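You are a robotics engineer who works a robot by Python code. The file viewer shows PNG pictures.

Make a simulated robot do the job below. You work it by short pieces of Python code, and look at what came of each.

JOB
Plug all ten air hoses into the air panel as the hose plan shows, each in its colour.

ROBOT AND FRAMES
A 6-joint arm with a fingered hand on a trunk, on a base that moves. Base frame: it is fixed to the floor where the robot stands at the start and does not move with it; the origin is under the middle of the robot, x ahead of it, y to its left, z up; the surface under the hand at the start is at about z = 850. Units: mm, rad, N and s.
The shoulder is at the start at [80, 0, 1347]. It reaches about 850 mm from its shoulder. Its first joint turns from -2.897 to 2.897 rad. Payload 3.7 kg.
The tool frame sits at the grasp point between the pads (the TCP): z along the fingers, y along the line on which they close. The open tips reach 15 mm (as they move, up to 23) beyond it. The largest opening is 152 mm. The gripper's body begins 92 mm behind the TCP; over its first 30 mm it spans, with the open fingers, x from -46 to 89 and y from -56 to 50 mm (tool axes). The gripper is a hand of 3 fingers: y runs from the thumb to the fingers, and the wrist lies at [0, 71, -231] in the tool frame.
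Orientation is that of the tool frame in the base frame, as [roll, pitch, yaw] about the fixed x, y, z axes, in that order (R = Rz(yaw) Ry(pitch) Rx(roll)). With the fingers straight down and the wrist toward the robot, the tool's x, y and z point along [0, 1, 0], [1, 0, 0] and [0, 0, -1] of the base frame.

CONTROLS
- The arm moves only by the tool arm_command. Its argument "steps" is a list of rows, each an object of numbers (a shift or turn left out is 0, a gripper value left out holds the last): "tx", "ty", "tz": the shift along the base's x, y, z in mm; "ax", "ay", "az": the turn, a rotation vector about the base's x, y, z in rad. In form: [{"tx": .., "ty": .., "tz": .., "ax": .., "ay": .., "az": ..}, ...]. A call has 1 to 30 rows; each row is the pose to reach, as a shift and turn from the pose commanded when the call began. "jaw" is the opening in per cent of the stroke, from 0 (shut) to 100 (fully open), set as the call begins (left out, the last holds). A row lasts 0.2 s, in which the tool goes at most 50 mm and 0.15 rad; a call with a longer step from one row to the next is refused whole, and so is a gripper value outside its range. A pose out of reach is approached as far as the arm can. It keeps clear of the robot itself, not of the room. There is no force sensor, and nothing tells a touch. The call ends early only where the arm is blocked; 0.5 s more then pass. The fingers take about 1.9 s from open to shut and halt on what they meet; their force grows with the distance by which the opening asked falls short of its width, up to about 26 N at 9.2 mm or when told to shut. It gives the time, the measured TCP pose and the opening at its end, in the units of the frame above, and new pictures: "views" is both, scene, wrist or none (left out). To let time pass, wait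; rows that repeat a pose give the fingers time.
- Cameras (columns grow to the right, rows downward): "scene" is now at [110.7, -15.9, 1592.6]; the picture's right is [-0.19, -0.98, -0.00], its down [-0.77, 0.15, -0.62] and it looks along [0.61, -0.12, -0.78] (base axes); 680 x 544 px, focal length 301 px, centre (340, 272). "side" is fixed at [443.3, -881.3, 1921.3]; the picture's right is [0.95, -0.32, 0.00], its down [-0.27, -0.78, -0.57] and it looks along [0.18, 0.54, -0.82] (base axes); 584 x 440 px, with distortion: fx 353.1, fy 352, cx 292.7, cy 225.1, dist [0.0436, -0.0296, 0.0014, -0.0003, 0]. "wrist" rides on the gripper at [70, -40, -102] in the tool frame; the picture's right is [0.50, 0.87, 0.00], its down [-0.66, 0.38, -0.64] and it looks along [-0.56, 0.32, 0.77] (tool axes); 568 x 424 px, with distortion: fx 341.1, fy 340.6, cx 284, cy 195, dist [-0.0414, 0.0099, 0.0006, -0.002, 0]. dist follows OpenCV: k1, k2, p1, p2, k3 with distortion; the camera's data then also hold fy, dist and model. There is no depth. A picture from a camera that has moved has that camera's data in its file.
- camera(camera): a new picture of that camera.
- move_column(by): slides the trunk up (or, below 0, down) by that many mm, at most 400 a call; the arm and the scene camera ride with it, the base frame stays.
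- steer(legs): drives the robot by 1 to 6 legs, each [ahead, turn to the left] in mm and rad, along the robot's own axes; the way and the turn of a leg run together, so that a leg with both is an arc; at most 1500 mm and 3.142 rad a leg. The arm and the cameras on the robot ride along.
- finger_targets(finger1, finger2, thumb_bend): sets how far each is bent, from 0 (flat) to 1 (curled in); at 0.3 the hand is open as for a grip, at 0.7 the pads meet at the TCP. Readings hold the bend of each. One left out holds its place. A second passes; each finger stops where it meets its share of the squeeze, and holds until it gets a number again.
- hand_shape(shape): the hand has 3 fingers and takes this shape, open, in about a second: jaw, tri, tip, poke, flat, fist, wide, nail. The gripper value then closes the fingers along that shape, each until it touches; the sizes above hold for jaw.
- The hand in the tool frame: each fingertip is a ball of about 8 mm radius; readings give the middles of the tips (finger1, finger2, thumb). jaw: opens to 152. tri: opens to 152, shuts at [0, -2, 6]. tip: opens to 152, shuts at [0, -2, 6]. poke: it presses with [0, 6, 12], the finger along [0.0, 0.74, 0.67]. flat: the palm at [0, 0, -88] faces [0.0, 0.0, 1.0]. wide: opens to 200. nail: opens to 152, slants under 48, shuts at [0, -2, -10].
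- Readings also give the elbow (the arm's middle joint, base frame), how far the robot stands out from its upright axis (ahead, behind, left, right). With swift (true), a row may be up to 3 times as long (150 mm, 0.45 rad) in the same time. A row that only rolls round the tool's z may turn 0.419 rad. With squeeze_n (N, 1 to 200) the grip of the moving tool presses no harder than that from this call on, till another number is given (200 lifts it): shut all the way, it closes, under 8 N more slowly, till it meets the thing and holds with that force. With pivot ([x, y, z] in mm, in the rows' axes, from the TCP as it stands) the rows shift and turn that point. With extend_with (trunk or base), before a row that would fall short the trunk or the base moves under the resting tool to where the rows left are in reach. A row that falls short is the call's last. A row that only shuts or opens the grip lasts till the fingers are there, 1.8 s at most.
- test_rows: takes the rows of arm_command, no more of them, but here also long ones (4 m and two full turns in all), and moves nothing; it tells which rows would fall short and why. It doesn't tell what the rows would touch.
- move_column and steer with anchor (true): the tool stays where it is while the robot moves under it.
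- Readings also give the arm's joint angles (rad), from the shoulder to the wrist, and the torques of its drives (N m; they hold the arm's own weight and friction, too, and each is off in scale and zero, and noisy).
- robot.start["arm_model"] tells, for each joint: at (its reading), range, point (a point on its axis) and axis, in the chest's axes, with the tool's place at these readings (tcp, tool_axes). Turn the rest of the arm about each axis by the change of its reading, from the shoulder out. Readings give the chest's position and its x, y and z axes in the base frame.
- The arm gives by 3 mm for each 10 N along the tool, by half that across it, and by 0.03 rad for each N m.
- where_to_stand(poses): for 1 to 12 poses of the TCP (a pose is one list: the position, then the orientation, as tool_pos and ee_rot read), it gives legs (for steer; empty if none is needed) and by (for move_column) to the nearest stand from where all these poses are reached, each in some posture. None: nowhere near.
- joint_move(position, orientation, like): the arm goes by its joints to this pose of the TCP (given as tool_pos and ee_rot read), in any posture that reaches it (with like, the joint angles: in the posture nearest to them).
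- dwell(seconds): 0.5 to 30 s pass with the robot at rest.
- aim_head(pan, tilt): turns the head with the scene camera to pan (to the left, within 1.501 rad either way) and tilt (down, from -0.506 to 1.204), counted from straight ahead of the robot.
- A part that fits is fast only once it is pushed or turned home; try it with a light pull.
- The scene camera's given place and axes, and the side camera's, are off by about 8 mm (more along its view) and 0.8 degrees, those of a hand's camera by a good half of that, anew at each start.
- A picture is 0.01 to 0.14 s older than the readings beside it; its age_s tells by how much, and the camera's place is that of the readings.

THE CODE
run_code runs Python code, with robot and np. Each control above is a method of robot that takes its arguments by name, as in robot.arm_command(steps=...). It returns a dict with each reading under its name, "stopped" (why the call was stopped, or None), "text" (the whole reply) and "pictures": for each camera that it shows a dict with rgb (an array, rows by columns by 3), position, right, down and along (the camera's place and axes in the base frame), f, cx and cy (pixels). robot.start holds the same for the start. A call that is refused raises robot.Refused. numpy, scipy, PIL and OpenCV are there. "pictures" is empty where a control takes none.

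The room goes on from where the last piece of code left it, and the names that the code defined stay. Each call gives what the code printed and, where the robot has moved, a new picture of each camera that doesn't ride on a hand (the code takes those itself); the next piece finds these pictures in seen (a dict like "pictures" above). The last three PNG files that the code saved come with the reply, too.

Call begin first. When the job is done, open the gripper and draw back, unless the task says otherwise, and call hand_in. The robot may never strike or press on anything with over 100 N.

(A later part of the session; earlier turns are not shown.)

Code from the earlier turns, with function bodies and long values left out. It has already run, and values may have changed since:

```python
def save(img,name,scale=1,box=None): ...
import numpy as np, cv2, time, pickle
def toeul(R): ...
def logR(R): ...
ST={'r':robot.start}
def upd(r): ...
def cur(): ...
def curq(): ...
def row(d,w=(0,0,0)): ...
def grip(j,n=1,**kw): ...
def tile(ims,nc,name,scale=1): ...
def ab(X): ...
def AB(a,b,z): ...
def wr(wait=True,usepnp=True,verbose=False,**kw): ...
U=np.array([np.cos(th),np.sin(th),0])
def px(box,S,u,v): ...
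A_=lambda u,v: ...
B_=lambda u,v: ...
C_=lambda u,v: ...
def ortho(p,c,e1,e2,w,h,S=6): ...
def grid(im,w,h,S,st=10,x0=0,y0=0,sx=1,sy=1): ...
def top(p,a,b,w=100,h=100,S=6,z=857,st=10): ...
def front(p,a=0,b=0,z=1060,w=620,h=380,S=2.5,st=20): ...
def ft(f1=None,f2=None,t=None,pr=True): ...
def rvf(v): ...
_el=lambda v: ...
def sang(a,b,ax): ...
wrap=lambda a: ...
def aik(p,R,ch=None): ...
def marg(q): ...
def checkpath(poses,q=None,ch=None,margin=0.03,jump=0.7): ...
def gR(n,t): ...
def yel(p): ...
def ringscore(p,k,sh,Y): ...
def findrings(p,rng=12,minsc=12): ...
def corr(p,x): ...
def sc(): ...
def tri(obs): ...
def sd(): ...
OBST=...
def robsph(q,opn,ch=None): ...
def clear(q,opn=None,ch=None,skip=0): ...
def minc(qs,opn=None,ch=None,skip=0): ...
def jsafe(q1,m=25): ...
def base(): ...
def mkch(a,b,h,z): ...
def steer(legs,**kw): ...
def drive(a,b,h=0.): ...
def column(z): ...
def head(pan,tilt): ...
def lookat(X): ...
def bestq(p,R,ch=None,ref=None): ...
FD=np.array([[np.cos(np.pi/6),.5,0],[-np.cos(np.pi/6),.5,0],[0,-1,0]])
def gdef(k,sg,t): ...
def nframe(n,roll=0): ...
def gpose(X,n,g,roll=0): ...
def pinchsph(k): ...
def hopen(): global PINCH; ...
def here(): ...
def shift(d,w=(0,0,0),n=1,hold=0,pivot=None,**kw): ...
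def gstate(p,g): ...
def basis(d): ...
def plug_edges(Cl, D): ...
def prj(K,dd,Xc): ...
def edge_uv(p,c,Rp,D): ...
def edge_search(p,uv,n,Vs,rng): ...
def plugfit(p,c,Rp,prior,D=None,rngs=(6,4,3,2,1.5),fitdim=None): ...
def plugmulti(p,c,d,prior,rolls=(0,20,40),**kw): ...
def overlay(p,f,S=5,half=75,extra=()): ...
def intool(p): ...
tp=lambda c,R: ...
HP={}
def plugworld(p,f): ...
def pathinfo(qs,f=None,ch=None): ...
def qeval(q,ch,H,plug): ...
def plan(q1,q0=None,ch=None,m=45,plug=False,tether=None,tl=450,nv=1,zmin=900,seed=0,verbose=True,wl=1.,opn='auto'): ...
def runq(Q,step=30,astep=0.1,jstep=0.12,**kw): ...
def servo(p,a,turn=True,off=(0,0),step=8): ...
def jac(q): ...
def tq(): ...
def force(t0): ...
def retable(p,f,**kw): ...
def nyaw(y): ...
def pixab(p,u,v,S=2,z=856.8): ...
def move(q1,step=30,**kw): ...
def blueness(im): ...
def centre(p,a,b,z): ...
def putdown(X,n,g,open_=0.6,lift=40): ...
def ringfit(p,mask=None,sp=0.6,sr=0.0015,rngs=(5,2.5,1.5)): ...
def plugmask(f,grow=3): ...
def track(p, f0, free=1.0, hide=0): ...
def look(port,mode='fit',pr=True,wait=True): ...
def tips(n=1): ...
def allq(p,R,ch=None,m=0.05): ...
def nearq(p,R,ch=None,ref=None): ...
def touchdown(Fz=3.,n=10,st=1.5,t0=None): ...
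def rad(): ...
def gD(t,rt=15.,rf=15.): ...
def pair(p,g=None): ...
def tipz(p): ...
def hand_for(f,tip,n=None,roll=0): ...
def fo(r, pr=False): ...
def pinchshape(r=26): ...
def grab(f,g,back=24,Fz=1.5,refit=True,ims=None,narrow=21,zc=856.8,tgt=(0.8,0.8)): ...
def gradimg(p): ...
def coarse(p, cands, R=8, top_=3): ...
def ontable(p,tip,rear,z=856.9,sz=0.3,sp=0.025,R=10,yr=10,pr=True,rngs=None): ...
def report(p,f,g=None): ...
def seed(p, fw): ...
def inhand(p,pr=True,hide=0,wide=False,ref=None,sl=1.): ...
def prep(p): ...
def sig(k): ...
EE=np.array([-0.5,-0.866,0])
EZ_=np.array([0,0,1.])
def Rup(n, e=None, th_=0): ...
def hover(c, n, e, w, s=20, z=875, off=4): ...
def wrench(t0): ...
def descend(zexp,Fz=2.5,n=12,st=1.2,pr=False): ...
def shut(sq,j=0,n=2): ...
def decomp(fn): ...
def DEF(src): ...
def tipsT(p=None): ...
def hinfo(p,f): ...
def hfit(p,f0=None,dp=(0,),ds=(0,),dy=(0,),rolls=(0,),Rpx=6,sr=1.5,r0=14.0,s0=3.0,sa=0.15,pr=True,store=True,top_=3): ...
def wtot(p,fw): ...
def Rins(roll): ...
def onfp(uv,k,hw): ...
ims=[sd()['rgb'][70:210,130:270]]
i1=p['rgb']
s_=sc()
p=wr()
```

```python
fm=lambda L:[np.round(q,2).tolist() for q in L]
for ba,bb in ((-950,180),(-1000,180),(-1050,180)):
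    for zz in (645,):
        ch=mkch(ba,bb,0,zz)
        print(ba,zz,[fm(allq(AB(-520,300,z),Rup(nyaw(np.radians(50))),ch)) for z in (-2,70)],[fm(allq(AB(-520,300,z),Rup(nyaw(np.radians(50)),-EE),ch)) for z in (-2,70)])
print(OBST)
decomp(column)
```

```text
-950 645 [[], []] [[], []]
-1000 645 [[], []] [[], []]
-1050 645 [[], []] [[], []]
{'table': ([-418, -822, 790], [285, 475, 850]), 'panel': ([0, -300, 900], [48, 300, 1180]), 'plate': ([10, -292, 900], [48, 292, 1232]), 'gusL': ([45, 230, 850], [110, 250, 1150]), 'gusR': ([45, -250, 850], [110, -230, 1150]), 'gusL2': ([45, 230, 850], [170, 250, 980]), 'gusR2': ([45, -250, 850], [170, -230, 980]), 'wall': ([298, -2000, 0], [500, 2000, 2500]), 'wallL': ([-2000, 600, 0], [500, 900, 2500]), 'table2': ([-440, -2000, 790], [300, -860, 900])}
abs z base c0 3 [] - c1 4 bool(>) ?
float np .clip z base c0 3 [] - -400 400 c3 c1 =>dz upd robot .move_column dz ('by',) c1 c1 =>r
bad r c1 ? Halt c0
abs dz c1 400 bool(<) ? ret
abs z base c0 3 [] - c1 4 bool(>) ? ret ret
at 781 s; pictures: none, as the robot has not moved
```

```python
ch=mkch(-950,180,0,645); print(ch)
for ba in (-850,-900,-950):
  for yaw in (50,70,90,-40,-90):
    for t in (0,):
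        ch=mkch(ba,180,0,645)
        print(ba,yaw,[fm(allq(AB(-520,300,z),Rup(nyaw(np.radians(yaw))),ch,0.0)) for z in (-2,70)])
R=Rup(nyaw(np.radians(50)))
r=robot.where_to_stand(poses=[list(map(float,AB(-520,300,0)))+list(map(float,toeul(R)))])
print(r['text'])
```

```text
(array([-153.28 ,  342.577,  645.   ]), array([[ 0.983,  0.185,  0.   ],
       [-0.185,  0.983, -0.   ],
       [-0.   ,  0.   ,  1.   ]]))
-850 50 [[[-0.48, -0.24, 1.65, -0.13, -0.72, -2.94]], [[-0.48, -0.27, 1.95, -0.1, -0.99, -2.98]]]
-850 70 [[[-0.36, -0.23, 1.64, 0.31, -0.77, 2.65], [-0.36, -0.23, 1.64, -2.83, 0.76, -0.49]], [[-0.36, -0.26, 1.94, 0.25, -1.03, 2.75]]]
-850 90 [[[-0.27, -0.19, 1.61, 0.58, -0.97, 2.13]], [[-0.27, -0.22, 1.91, 0.51, -1.2, 2.29]]]
-850 -40 [[[-0.69, 0.01, 1.4, -0.65, -1.66, -1.21]], [[-0.69, -0.02, 1.71, -0.69, -1.88, -1.39]]]
-850 -90 [[[-0.57, 0.16, 1.22, -0.33, -1.99, -0.52]], []]
-900 50 [[], []]
-900 70 [[[-0.29, -0.09, 1.51, 0.36, -0.8, 2.57], [-0.29, -0.09, 1.51, -2.78, 0.8, -0.57]], [[-0.29, -0.12, 1.82, 0.29, -1.06, 2.68]]]
-900 90 [[[-0.22, -0.05, 1.47, 0.6, -1.0, 2.09]], [[-0.22, -0.08, 1.78, 0.53, -1.23, 2.25]]]
-900 -40 [[[-0.59, 0.14, 1.24, -0.67, -1.58, -1.26]], [[-0.59, 0.1, 1.57, -0.7, -1.81, -1.45]]]
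-900 -90 [[[-0.49, 0.31, 1.0, -0.36, -1.9, -0.57]], []]
-950 50 [[], []]
-950 70 [[[-0.25, 0.05, 1.35, 0.4, -0.8, 2.5], [-0.25, 0.05, 1.35, -2.74, 0.8, -0.64]], [[-0.25, 0.02, 1.67, 0.33, -1.07, 2.62]]]
-950 90 [[[-0.18, 0.1, 1.3, 0.62, -0.99, 2.04]], [[-0.18, 0.06, 1.62, 0.54, -1.23, 2.21]]]
-950 -40 [[[-0.52, 0.29, 1.03, -0.69, -1.48, -1.28]], [[-0.52, 0.23, 1.4, -0.7, -1.72, -1.48]]]
-950 -90 [[[-0.44, 0.52, 0.63, -0.38, -1.74, -0.56]], []]
legs: [[0.0, 0.785], [-106.1, 0.0], [0.0, -0.785]]
by: -700.0
at 781 s; pictures: scene, side
```

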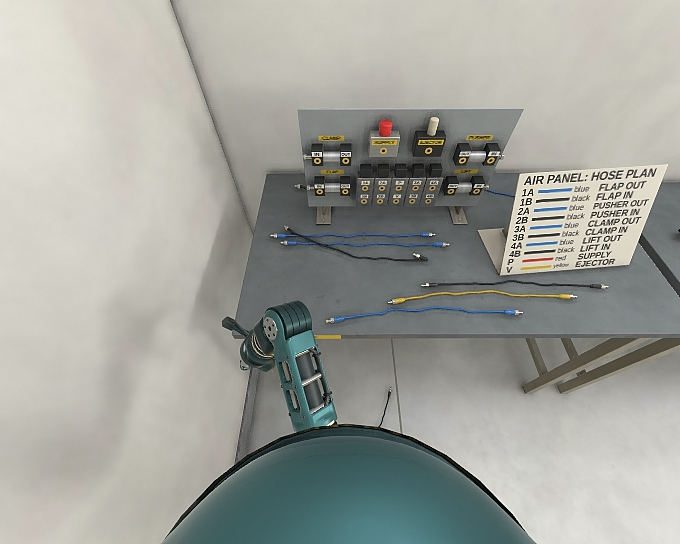

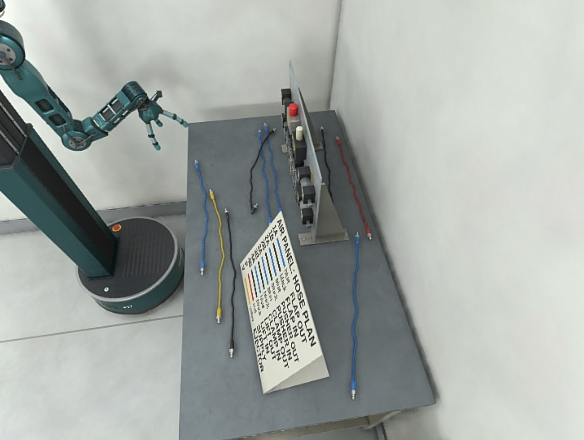

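```python
grip(24)
toa(-1030); 
R=Rup(nyaw(np.radians(110)))
via([(AB(-610,300,880),R),(AB(-610,300,830),R)])
print(curq())
column(1050); column(720); print(base(),ab(cur()[0]),ST['r']['elbow'])
toa(-955); print(base(),ab(cur()[0]))
p=wr(); save(p['rgb'],'b.png',1.5); save(top(p,-520,290,220,200,4,z=7),'a.png',1)
```

```text
[-0.161  0.093  1.599  0.653 -1.456  1.906]
(np.float64(-1029.2678859876087), np.float64(179.36622515406535), np.float64(-0.0011510305911399676), np.float64(720.5)) [-610.832  300.971  149.6  ] [-87.2, 340.3, 382.5]
(np.float64(-953.9737304310883), np.float64(179.37801627368228), np.float64(-0.001660891862161673), np.float64(720.9)) [-535.334  298.274  149.4  ]
at 800 s; pictures: scene, side, b.png, a.png
```

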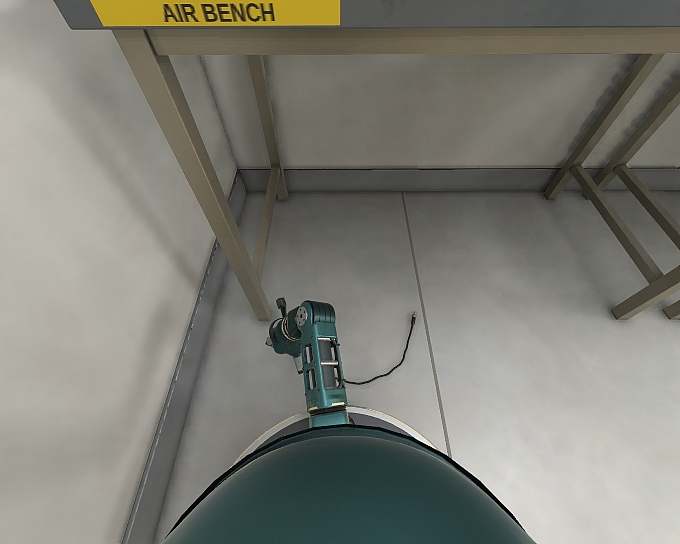

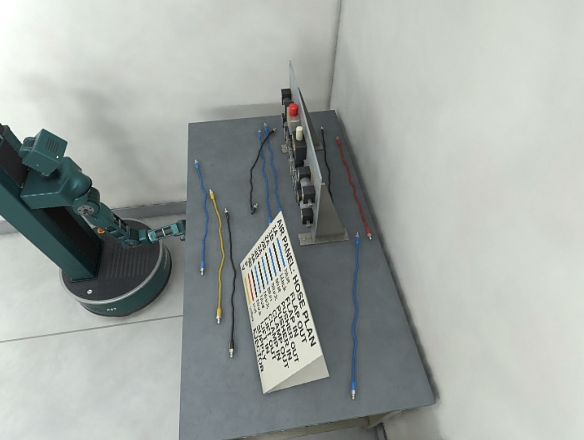

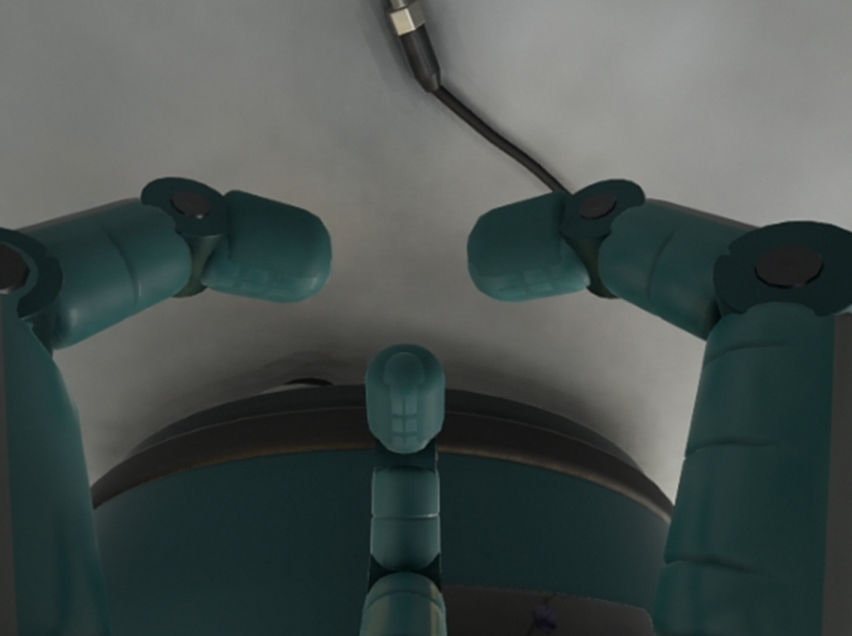

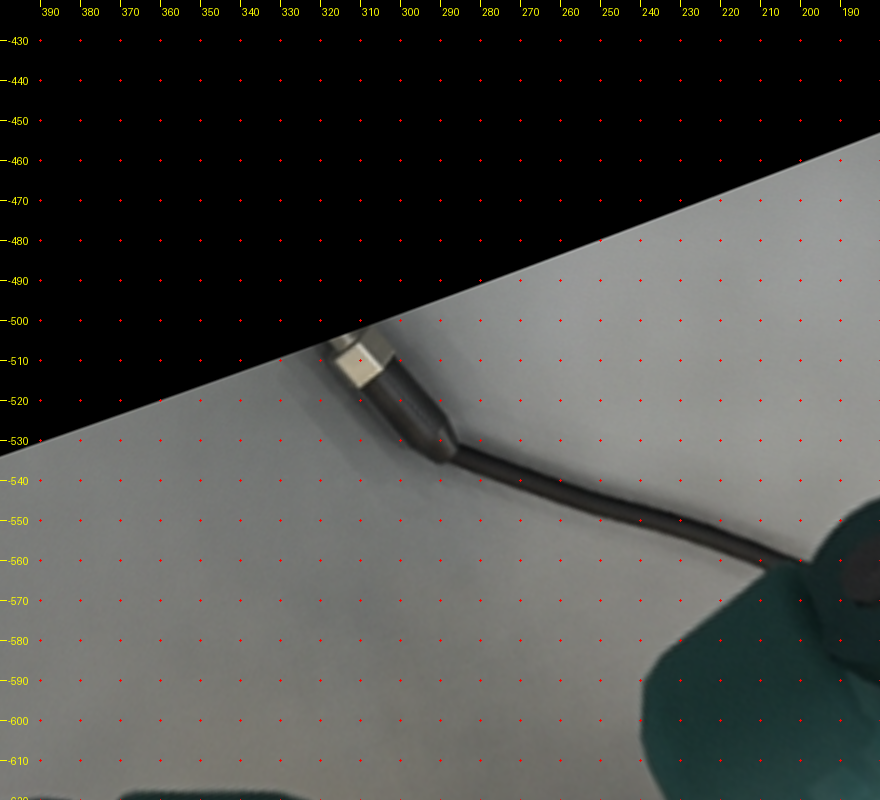

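```python
e6=udir(np.radians(-60)); w6=FD[0]; print(e6@w6)
X,R=hover(AB(-505,312,7),nyaw(np.radians(40)),e6,w6,z=60,off=5)
via([(X,R)],step=15)
p=wr(); fw=ontable(p,(-494,321),(-532,289),z=6.9)
X,R=hover(fw['c'],nyaw(fw['yaw']),e6,w6,z=-3,off=5)
d_=X-cur()[0]; print(robot.test_rows(steps=[row(d_,logR(R@cur()[1].T))])['text'])
save(fw['ov'],'a.png',1)
```

```text
-1.2701892219468824e-05
table plug c [-506.3  312.8    6.6] yaw 40.2 pitch 2.7 score 0.67 n 70 [0.61, 0.95, 0.56, 0.33]
every row is in reach
fingertips at the last pose, as now bent (base frame): [[300.0, 363.0, 8.0], [260.0, 386.0, 8.0], [301.0, 409.0, 8.0]]
at 802 s; pictures: scene, side, a.png
```

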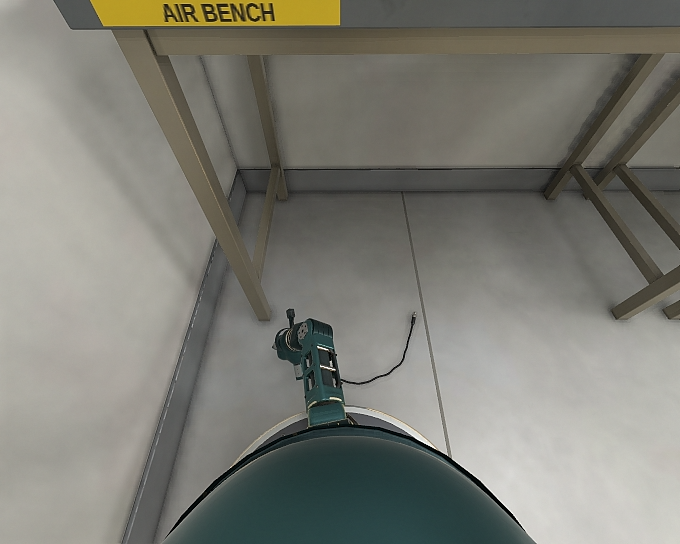

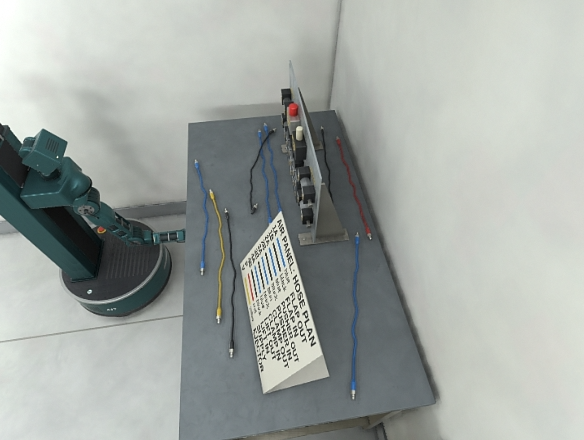

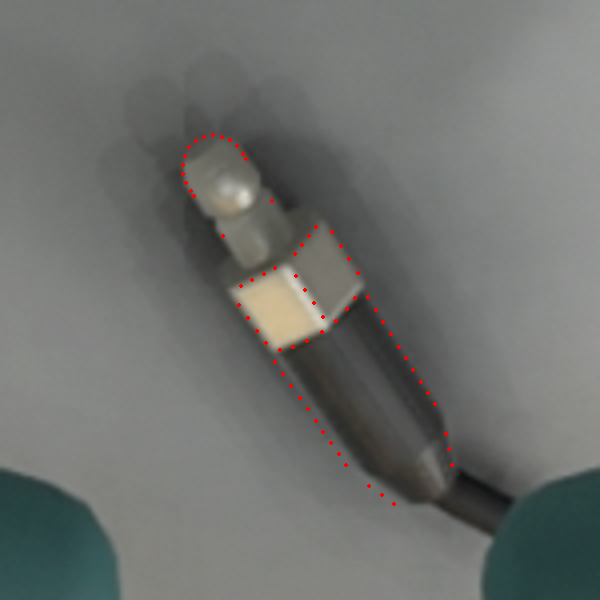

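```python
p,f=npick(fw,s=19,e=e6,w=w6,zt=-2.0,sq=(5,12,24))
shift((0,0,40),n=4)
p=wr(usepnp=False); f=hfit(p,dp=(-4,0,4),dy=(-4,0,4),r0=11.5); print(ST['r']['fingertips'])
save(p['rgb'],'b.png',1.5)
```

```text
touch at cmd z -4.4 [ 3.1  1.6 -7.5]
tcp z -2.1
opening 20.9 [[14.7, 8.9, -10.3], [-14.6, 7.9, -11.6], [-0.3, -19.0, -10.7]]
opening 17.4 [[14.6, 7.6, -9.9], [-13.0, 6.6, -11.3], [-0.2, -15.2, -11.7]]
opening 11.7 [[15.3, 8.8, -10.4], [-9.1, 6.1, -11.8], [-0.5, -9.7, -13.8]]
hand: pivot -7.3 side 9.6 s 22.4 out 3.7 offw 2.0 | tips s [19.5 32.8 15. ] r [13.  9. 12.] score 0.77 n 45 [0.84, 0.79, 0.63, 0.66]
hand: pivot -4.3 side 6.5 s 21.2 out 4.1 offw 2.9 | tips s [19.  31.3 13.3] r [12.3 10.2 12.8] score 0.66 n 46 [0.57, 0.79, 0.5, 0.75]
[[15.3, 8.8, -10.4], [-9.1, 6.1, -11.8], [-0.5, -9.7, -13.8]]
at 814 s; pictures: scene, side, b.png
```

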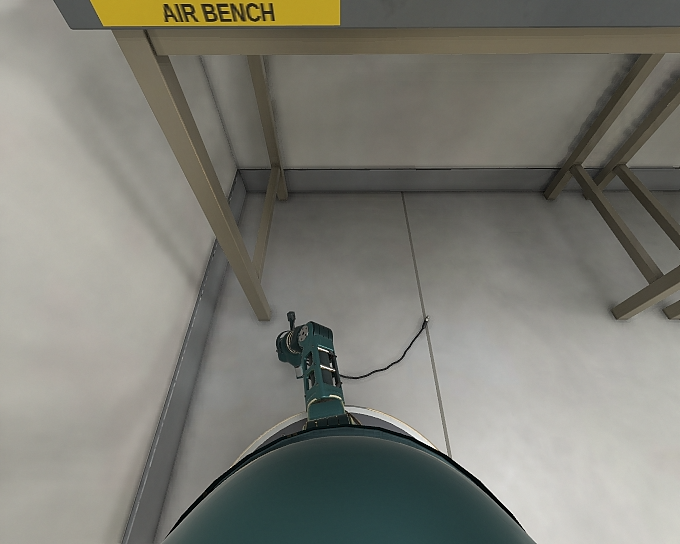

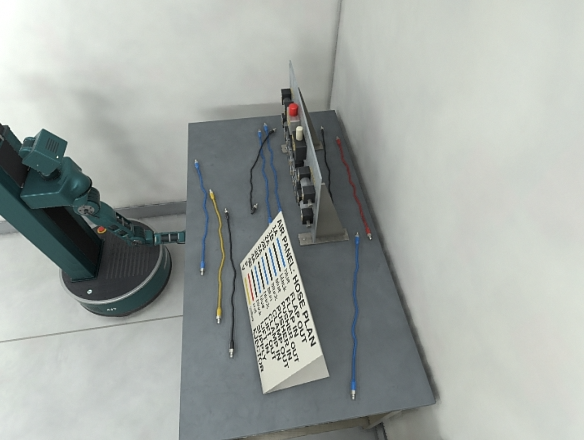

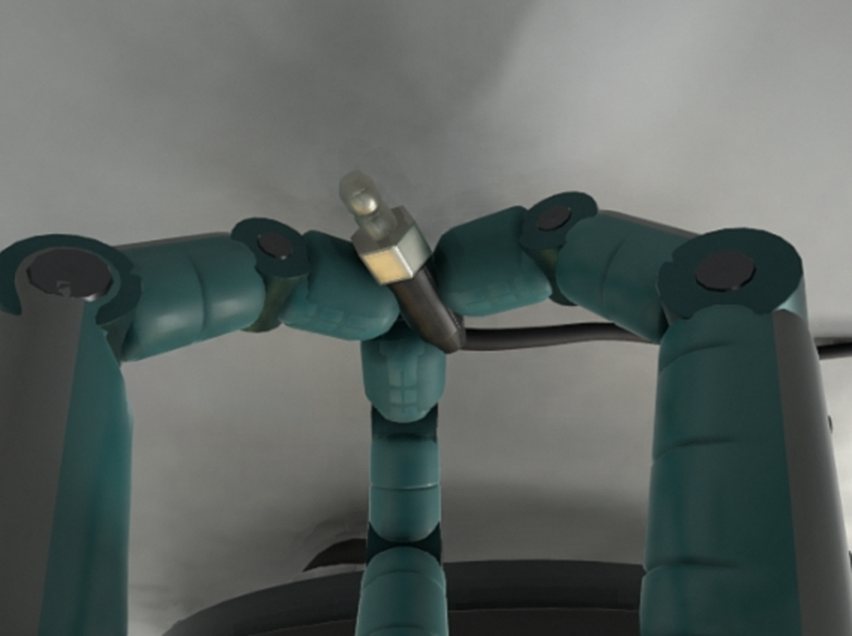

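```python
def chk(**kw):
    p=wr(usepnp=False); f=hfit(p,dp=(-4,0,4),dy=(-4,0,4),r0=11.5,**kw); print('   ',ST['r']['fingertips'],ab(cur()[0]).round(0)); return p,f
column(870); p,f=chk()
toa(-1030)
column(1070); p,f=chk()
column(1320); p,f=chk()
save(p['rgb'],'b.png',1.5)
```

```text
hand: pivot -2.8 side 6.0 s 21.1 out 3.9 offw 3.1 | tips s [19.  31.1 13.2] r [12.1 10.3 12.9] score 0.75 n 41 [0.8, 0.76, 0.64, 0.51]
    [[15.3, 8.8, -10.4], [-9.1, 6.1, -11.8], [-0.5, -9.7, -13.8]] [-525.  304.  192.]
hand: pivot -2.9 side 5.8 s 21.1 out 3.9 offw 3.1 | tips s [19.1 31.1 13.2] r [12.1 10.3 12.9] score 0.55 n 40 [0.3, 0.76, 0.64, 0.96]
    [[15.3, 8.8, -10.4], [-9.1, 6.1, -11.8], [-0.5, -9.7, -13.8]] [-601.  306.  396.]
hand: pivot -2.4 side 5.9 s 21.6 out 2.9 offw 3.4 | tips s [19.6 31.6 13.7] r [11.6 10.3 12.8] score 0.71 n 43 [0.74, 0.61, 0.73, 1.0]
    [[15.3, 8.8, -10.4], [-9.1, 6.1, -11.8], [-0.5, -9.7, -13.8]] [-602.  305.  646.]
at 829 s; pictures: scene, side, b.png
```

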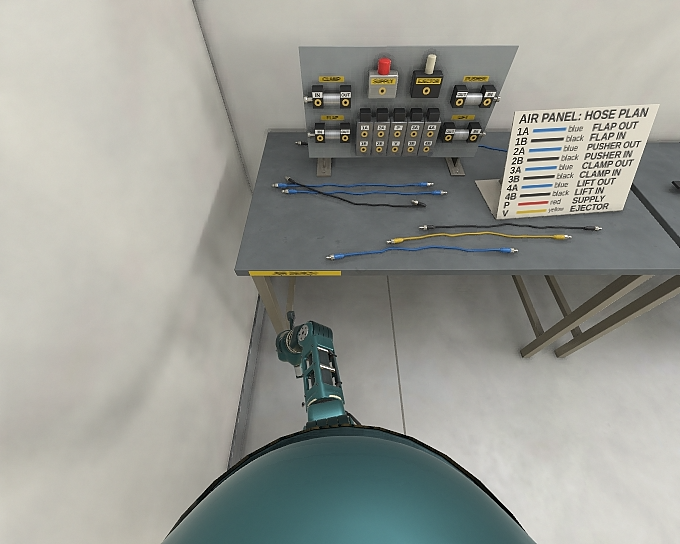

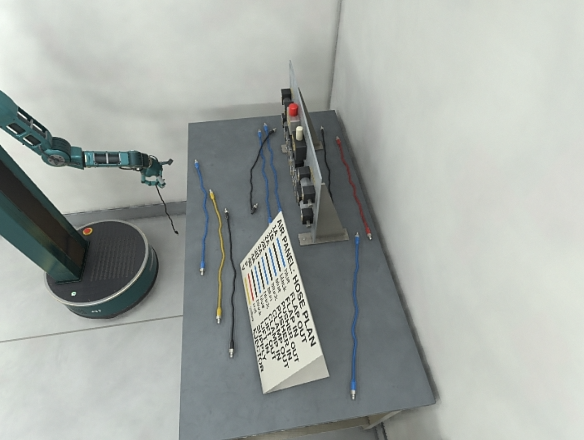

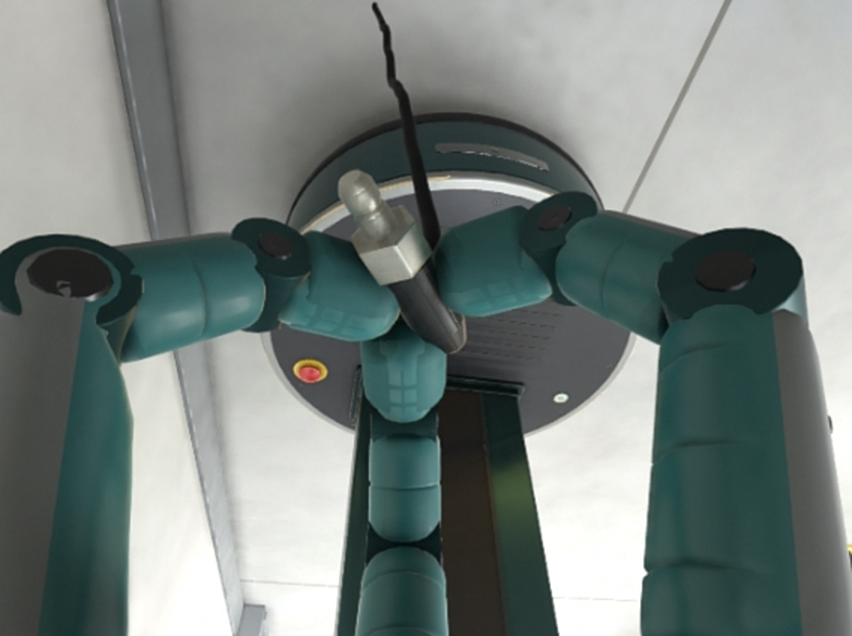

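```python
column(1470)
P0,R0=cur(); print(ab(P0),curq())
for az,t in ((140,45),(140,60),(160,60),(180,60),(120,60),(140,75),(160,75)):
    ok,qs=via([(AB(-580,310,1000),G_(az,t*0.6)),(AB(-560,320,1200),G_(az,t)),(AB(-530,330,1420),G_(az,t))],go=False)
    print(az,t,ok,np.round(qs[-1],2),min(marg(q) for q in qs))
```

```text
[-602.424  305.503  797.4  ] [-0.183  0.173  1.079  0.724 -0.99   1.768]
via: unreachable at 22 of 34 [-0.64  0.38  2.3  -0.2  -2.    2.  ]
140 45 False [-0.64  0.38  2.3  -0.2  -2.    2.  ] 0.006334095195717371
via: unreachable at 26 of 34 [-0.77  0.47  2.32 -0.51 -2.    1.78]
140 60 False [-0.77  0.47  2.32 -0.51 -2.    1.78] 0.008115754931423691
via: unreachable at 25 of 34 [-0.62  0.33  2.51 -0.11 -1.99  1.6 ]
160 60 False [-0.62  0.33  2.51 -0.11 -1.99  1.6 ] 0.01214218339753792
via: unreachable at 25 of 37 [-0.36  0.08  2.54  0.36 -1.82  1.32]
180 60 False [-0.36  0.08  2.54  0.36 -1.82  1.32] 0.025283157241468235
via: unreachable at 27 of 34 [-0.81  0.63  2.06 -0.78 -2.01  1.98]
120 60 False [-0.81  0.63  2.06 -0.78 -2.01  1.98] 0.0009258642491318803
via: unreachable at 32 of 34 [-0.85  0.66  2.29 -0.77 -1.98  1.48]
140 75 False [-0.85  0.66  2.29 -0.77 -1.98  1.48] 0.029797576302725615
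via: unreachable at 28 of 35 [-0.72  0.25  2.54 -0.32 -1.77  1.46]
160 75 False [-0.72  0.25  2.54 -0.32 -1.77  1.46] 0.027518297447608475
at 834 s; pictures: scene, side
```

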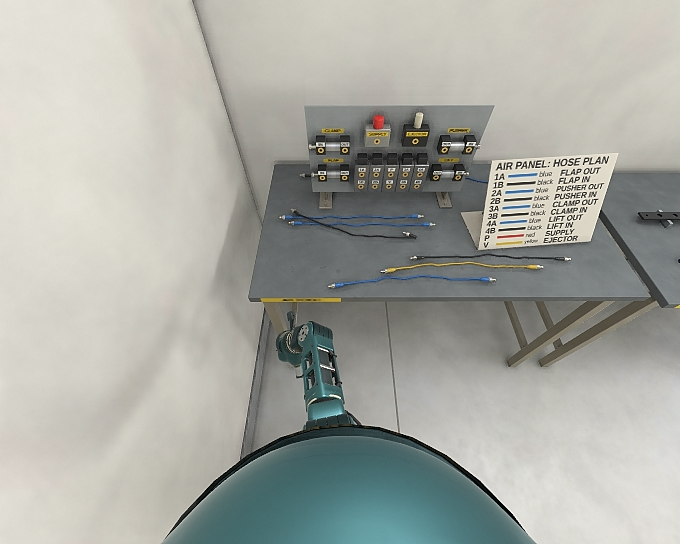

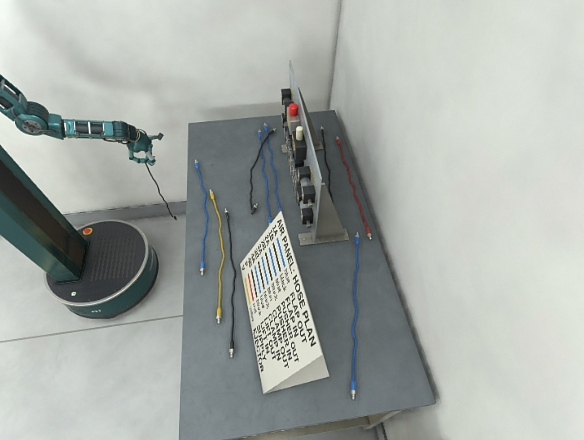

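```python
toa(-1100)
for az,t,aa in ((170,90,-530),(160,90,-520),(180,90,-520),(170,100,-520)):
    W=[(AB(-620,300,1000),G_(az-15,45)),(AB(-560,300,1200),G_(az,75)),(AB(aa,310,1420),G_(az,t))]
    ok,qs=via(W,go=False); print(az,t,ok,np.round(qs[-1],2),min(marg(q) for q in qs))
    if ok and min(marg(q) for q in qs)>0.08: break
if ok:
    via(W,step=15,astep=0.05); upd(robot.dwell(seconds=2)); p,f=chk()
```

```text
170 90 True [-0.41  0.55  2.47  0.04 -1.77  1.15] 0.09572905656586483
hand: pivot -6.0 side 5.9 s 22.4 out 3.2 offw 3.1 | tips s [20.5 31.4 15.4] r [12.1 11.2 12.2] score 0.62 n 43 [0.63, 0.54, 0.69, 1.0]
    [[16.4, 9.2, -7.9], [-8.2, 5.3, -11.2], [0.3, -8.2, -13.0]] [-530.  309. 1420.]
at 851 s; pictures: scene, side
```

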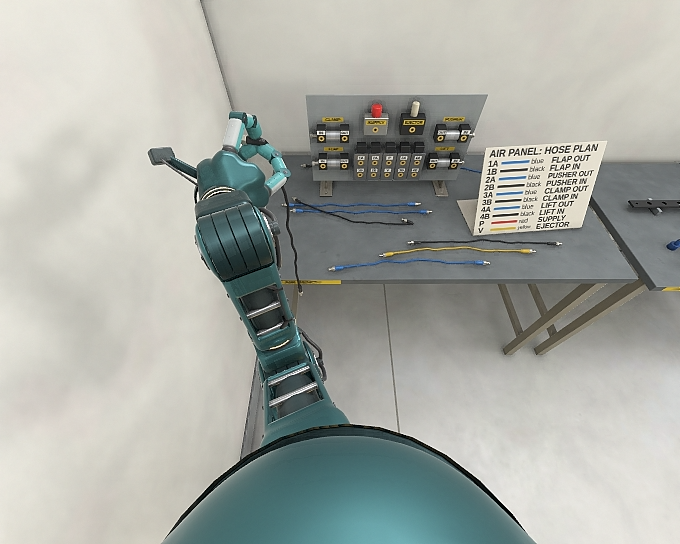

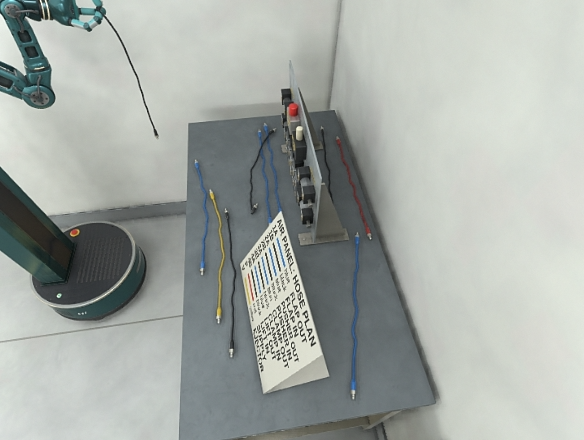

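```python
DEF('''
def RL(yaw,lam,az=0): return rv(-np.cross(Z,nyaw(np.radians(az)))*np.radians(lam))@Rup(nyaw(np.radians(yaw)))
''')
print((RL(90,30)@EZ_)@U)
toa(-790); upd(robot.dwell(seconds=2)); print(ab(cur()[0]))
R0=cur()[1]
via([(AB(-222,385,1420),R0),(AB(-222,375,1380),R0)],step=10)
s_=sc()
W=[(AB(-222,270,1270),RL(150,80)),(AB(-222,140,1130),RL(180,65)),(AB(-222,30,1010),RL(215,50))]
ok,qs=via(W,go=False); print(ok,np.round(qs[-1],2),min(marg(q) for q in qs))
```

```text
0.4999999999999999
[-219.365  310.565 1420.   ]
True [ 0.38  0.27  1.66  0.01 -1.75 -0.44] 0.1401889480054892
at 862 s; pictures: scene, side
```

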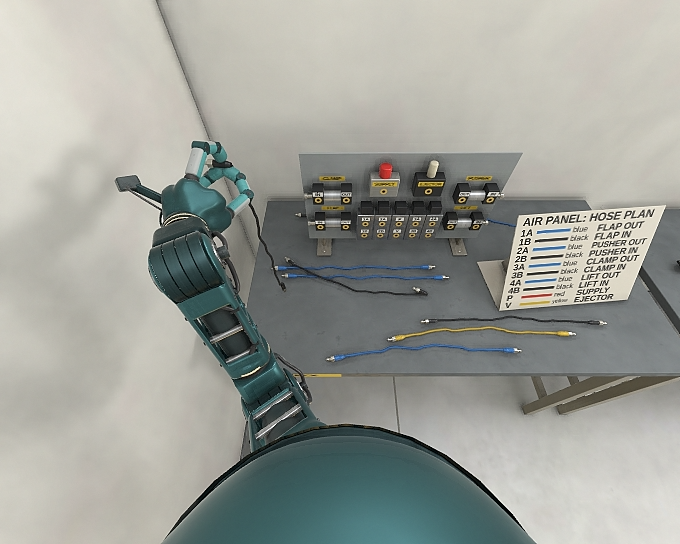

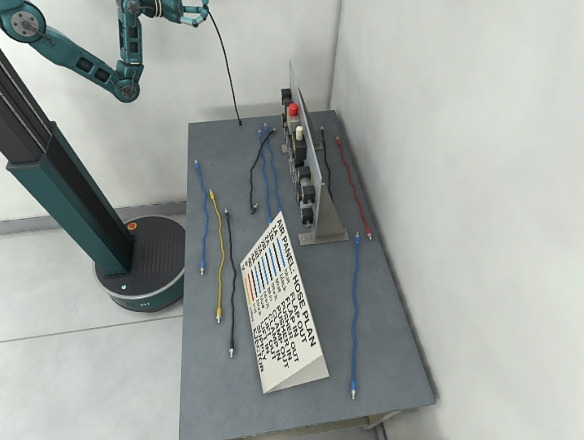

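```python
W=[(AB(-225,270,1335),RL(140,88)),(AB(-225,150,1240),RL(160,80)),(AB(-225,50,1110),RL(190,62)),(AB(-225,-10,1000),RL(230,50))]
via(W,step=15,astep=0.06); p,f=chk()
toa(-640,anchor=True); column_a=robot.move_column(by=-60,anchor=True); upd(column_a); print(base())
W=[(AB(-215,-50,950),RL(280,30)),(AB(-208,-80,900),RL(315,10)),(AB(-208,-85,870),RL(325,0))]
ok,qs=via(W,go=False); print(ok,np.round(qs[-1],2),min(marg(q) for q in qs))
s_=sc(); save(top(s_,-230,100,760,460,1.6,z=853,st=40),'a.png',1)
```

```text
hand: pivot -2.8 side 1.8 s 20.7 out 2.6 offw 3.3 | tips s [21.2 26.4 14.7] r [11.3 11.1 11.7] score 0.74 n 46 [0.5, 0.92, 0.75, 0.99]
    [[15.7, 9.9, -7.4], [-5.6, 3.1, -11.7], [0.1, -7.1, -12.4]] [-224.  -10. 1000.]
(np.float64(-639.9765065748851), np.float64(178.8846496783662), np.float64(0.0007716710022966922), np.float64(1412.5))
True [ 0.56  0.24  1.5  -0.39 -1.16 -2.51] 0.10721242657750252
at 880 s; pictures: scene, side, a.png
```

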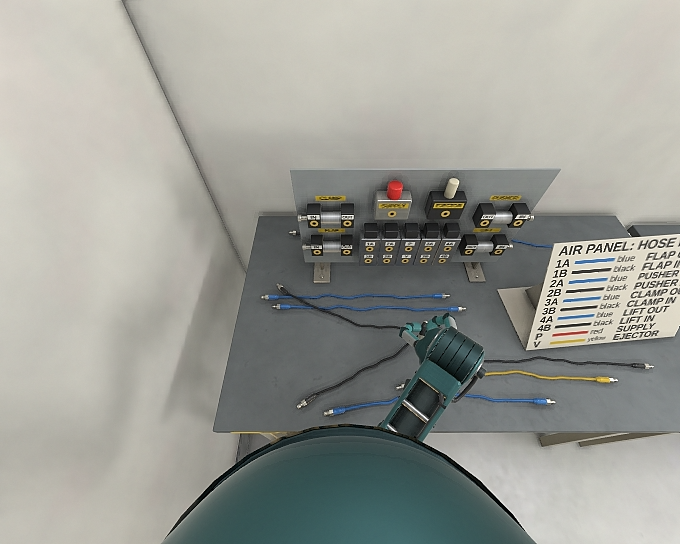

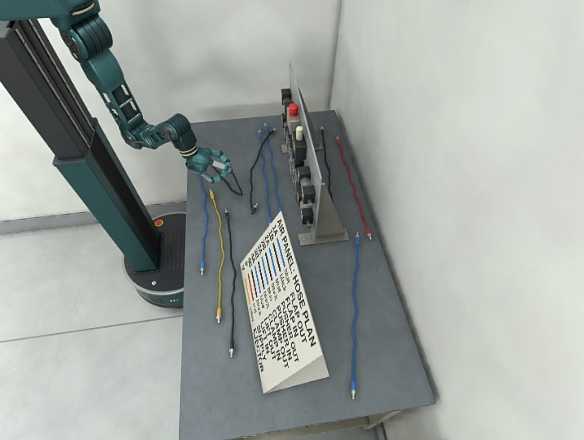

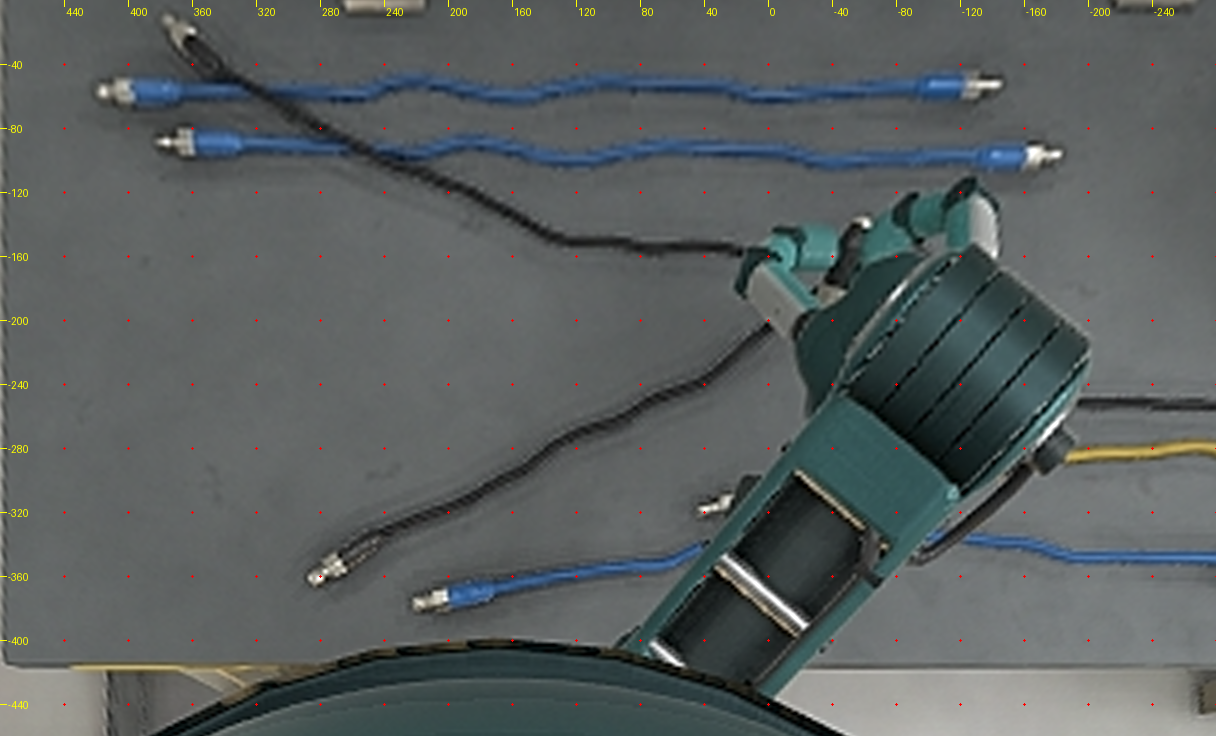

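```python
W=[(AB(-205,-110,990),RL(260,42)),(AB(-190,-170,950),RL(295,25)),(AB(-178,-205,900),RL(318,10)),(AB(-178,-212,870),RL(322,0))]
ok,qs=via(W,go=False); print(ok,np.round(qs[-1],2),min(marg(q) for q in qs),minc(qs,hopen()),min(clear(q,hopen())['card'] for q in qs))
if ok:
    via(W,step=15,astep=0.06); p,f=chk()
    s_=sc(); save(top(s_,-230,60,760,460,1.6,z=853,st=40),'a.png',1); save(p['rgb'],'b.png',1.2)
```

```text
True [ 0.74  0.61  0.9  -0.36 -0.89 -2.56] 0.11633552688662308 (np.float64(4.981479251186329), 'table') 44.65959663713674
hand: pivot -0.7 side 0.2 s 20.9 out 2.9 offw 3.5 | tips s [21.2 27.  14.3] r [11.2 11.6 11.7] score 0.73 n 41 [0.56, 0.94, 0.76, 0.61]
    [[15.7, 9.9, -7.4], [-6.1, 4.0, -12.5], [0.1, -7.1, -12.4]] [-178. -213.  868.]
at 889 s; pictures: scene, side, a.png, b.png
```

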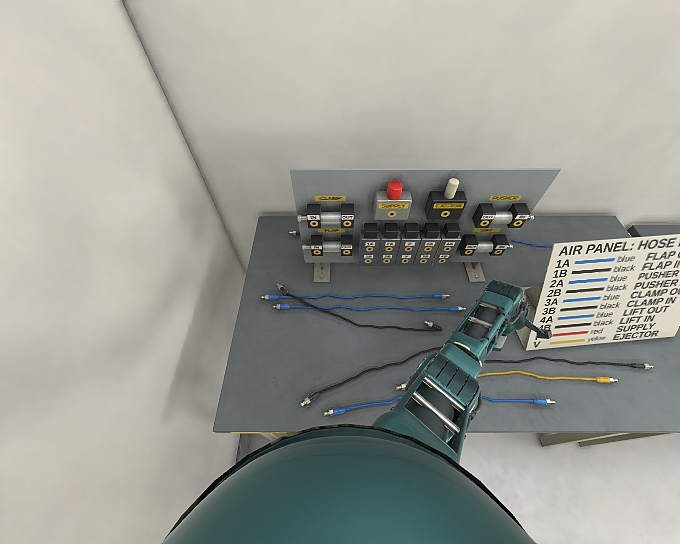

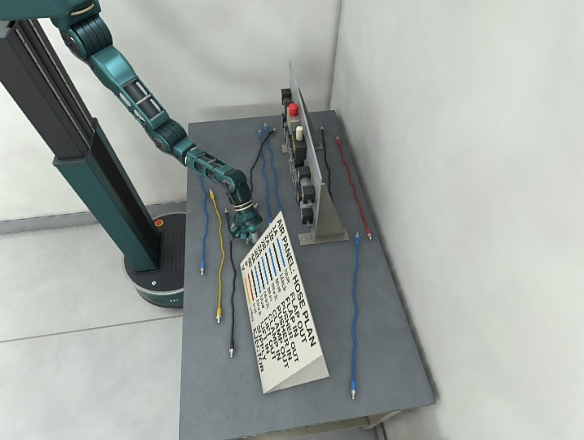

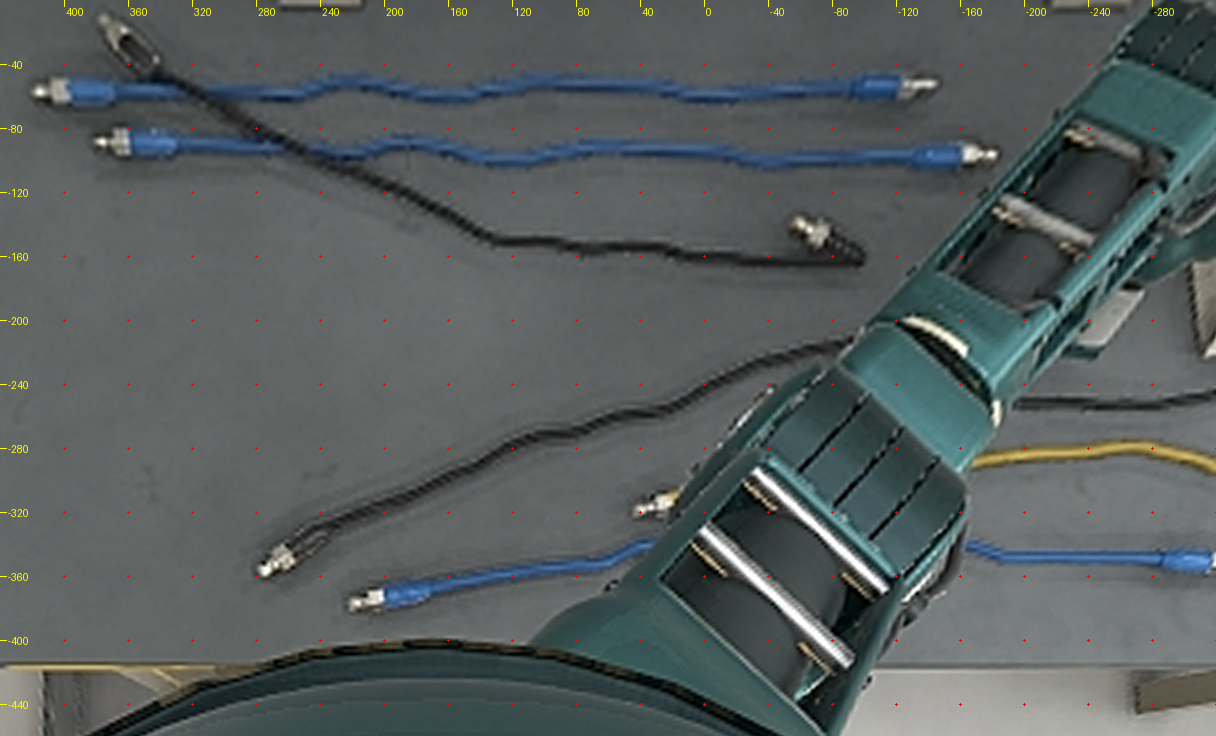

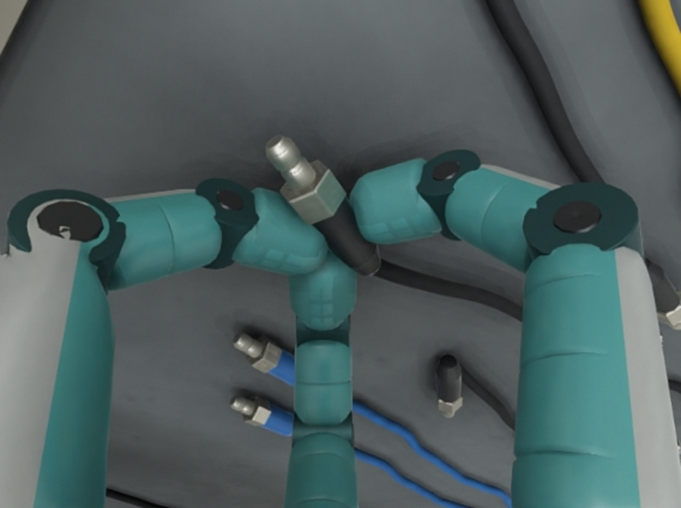

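```python
shift((0,0,6),n=1); ims=[]
shut(12,n=3); p,f=chk(); ims.append(p['rgb'][80:300,160:400])
ft(f2=0.6); p,f=chk(); ims.append(p['rgb'][80:300,160:400]); print(ST['r']['shape'],ST['r']['bend'])
upd(robot.dwell(seconds=2)); p,f=chk(); ims.append(p['rgb'][80:300,160:400])
shut(12,n=5); p,f=chk(); ims.append(p['rgb'][80:300,160:400]); print(ST['r']['shape'],ST['r']['bend'])
tile(ims,4,'a.png',1.9)
```

```text
opening 5.2 [[16.0, 10.5, -6.6], [-6.7, 3.6, -12.3], [0.1, -7.1, -12.4]]
hand: pivot -1.1 side -0.9 s 20.9 out 3.9 offw 4.1 | tips s [21.9 26.8 14.1] r [11.2 13.4 12.7] score 0.71 n 44 [0.6, 0.91, 0.73, 0.34]
    [[16.0, 10.5, -6.6], [-6.7, 3.6, -12.3], [0.1, -7.1, -12.4]] [-179. -213.  874.]
{'finger2': 0.6} bend [0.7, 0.64, 0.92] tips [[16.1, 9.0, -6.2], [-22.4, 13.1, -2.8], [-0.3, -9.1, -11.6]] open 9.4
hand: pivot 4.5 side 12.9 s 27.0 out -0.6 offw 3.7 | tips s [18.2 46.7 16.2] r [12.5 13.9 12.3] score 0.65 n 36 [0.64, 0.84, 0.69, 0.81]
    [[15.5, 9.0, -6.6], [-22.4, 13.1, -2.8], [-0.3, -9.1, -11.6]] [-179. -213.  874.]
fingers [0.7, 0.64, 0.92]
hand: pivot 4.2 side 13.3 s 26.9 out 0.2 offw 3.6 | tips s [18.1 46.7 16.1] r [12.5 13.4 12.7] score 0.66 n 36 [0.63, 0.92, 0.63, 0.79]
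    [[15.5, 9.0, -6.6], [-22.4, 13.1, -2.8], [-0.3, -9.1, -11.6]] [-179. -213.  874.]
opening 16.5 [[11.9, 7.2, -8.0], [-18.6, 11.1, -9.5], [0.3, -15.5, -9.1]]
hand: pivot -13.3 side 25.7 s 21.8 out 6.5 offw 2.8 | tips s [15.9 36.2 13.3] r [12.1  9.7 16.7] score 0.28 n 45 [0.58, 0.08, 0.14, 0.07]
    [[12.2, 6.7, -9.0], [-12.6, 7.0, -9.0], [-0.6, -16.8, -10.2]] [-179. -213.  874.]
nail [0.72, 0.72, 0.58]
at 897 s; pictures: scene, side, a.png
```

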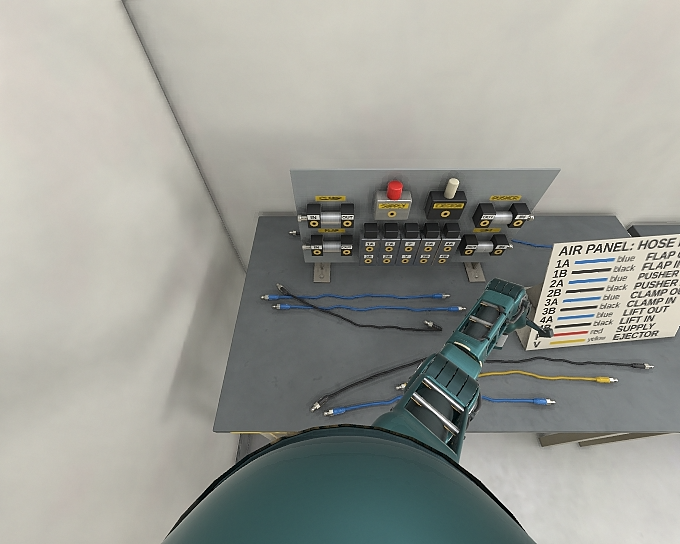

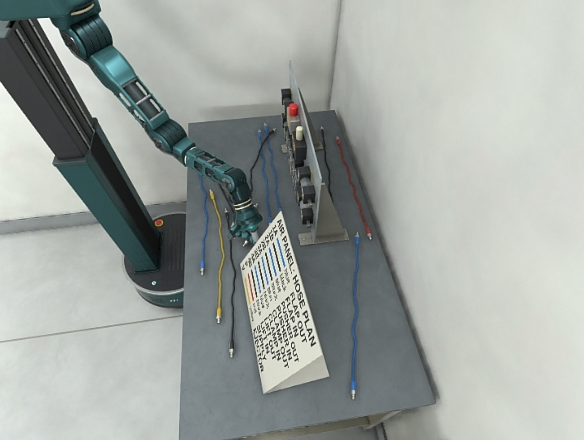

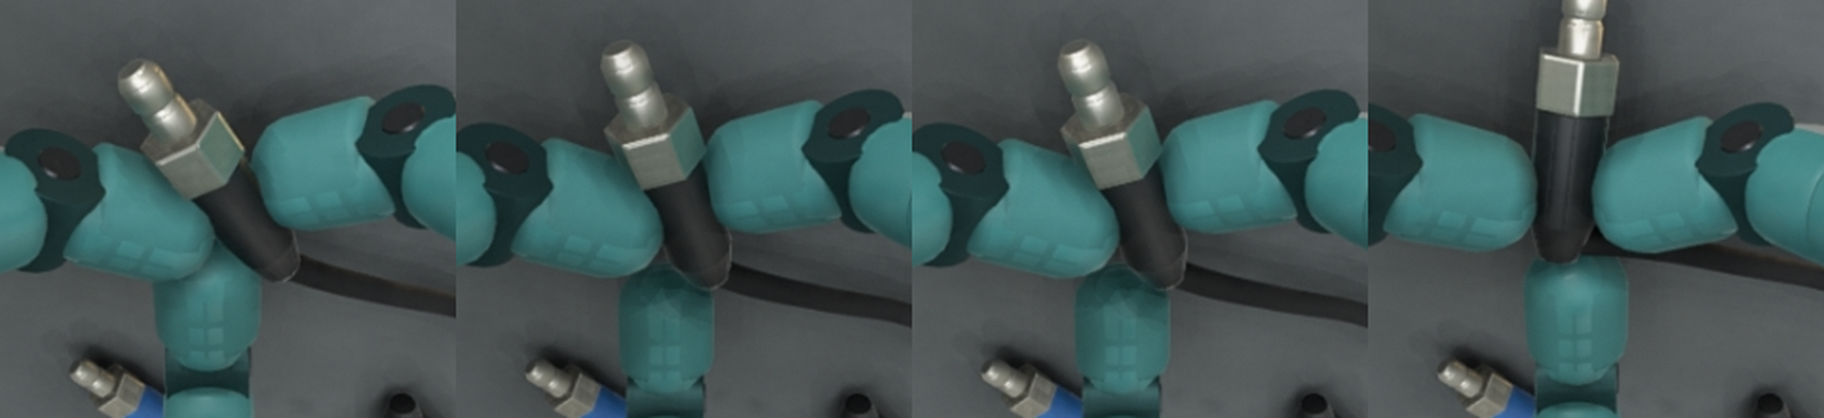

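```python
p=wr(usepnp=False); m=tipsT(p).mean(0); eg=-FD[1]
HP['e']=eg; HP['w']=np.cross(EZ_,eg)
best=[]
for piv in (20,35,50):
    d0=eg*np.cos(np.radians(piv))+EZ_*np.sin(np.radians(piv)); g0=(tipsT(p)[0]+tipsT(p)[2])/2
    f0=dict(c=g0+26*d0,d=d0,R=basis(d0))
    best.append(hfit(p,f0,dp=(-6,0,6),ds=(-4,-2,0,2,4),dy=(-4,0,4),rolls=(0,15,30,45),r0=12.5,sr=3,Rpx=10,store=False))
f=max(best,key=lambda r:r['score']); HP['f']=f
print('tip world',ab(p['tp']+p['tR']@tipT(f)))
s_=sc(); tile([f['ov']],1,'b.png',1); save(top(s_,-270,60,700,330,1.6,z=853,st=40),'a.png',1)
```

```text
hand: pivot 27.4 side 1.9 s 31.0 out -0.5 offw 3.5 | tips s [26.2 39.5 27.3] r [ 7.9  6.1 16.1] score 0.37 n 63 [0.55, 0.33, 0.27, 0.0]
hand: pivot 28.8 side 7.1 s 30.5 out -4.0 offw -0.1 | tips s [24.8 38.8 28. ] r [11.2  9.5 12.5] score 0.39 n 57 [0.53, 0.38, 0.2, 0.0]
hand: pivot 41.9 side 6.8 s 29.4 out -3.7 offw -1.5 | tips s [24.2 36.2 27.7] r [12.5 11.2 10.9] score 0.37 n 48 [0.42, 0.52, 0.02, 0.0]
tip world [-207.783 -240.384  868.085]
at 898 s; pictures: scene, side, b.png, a.png
```

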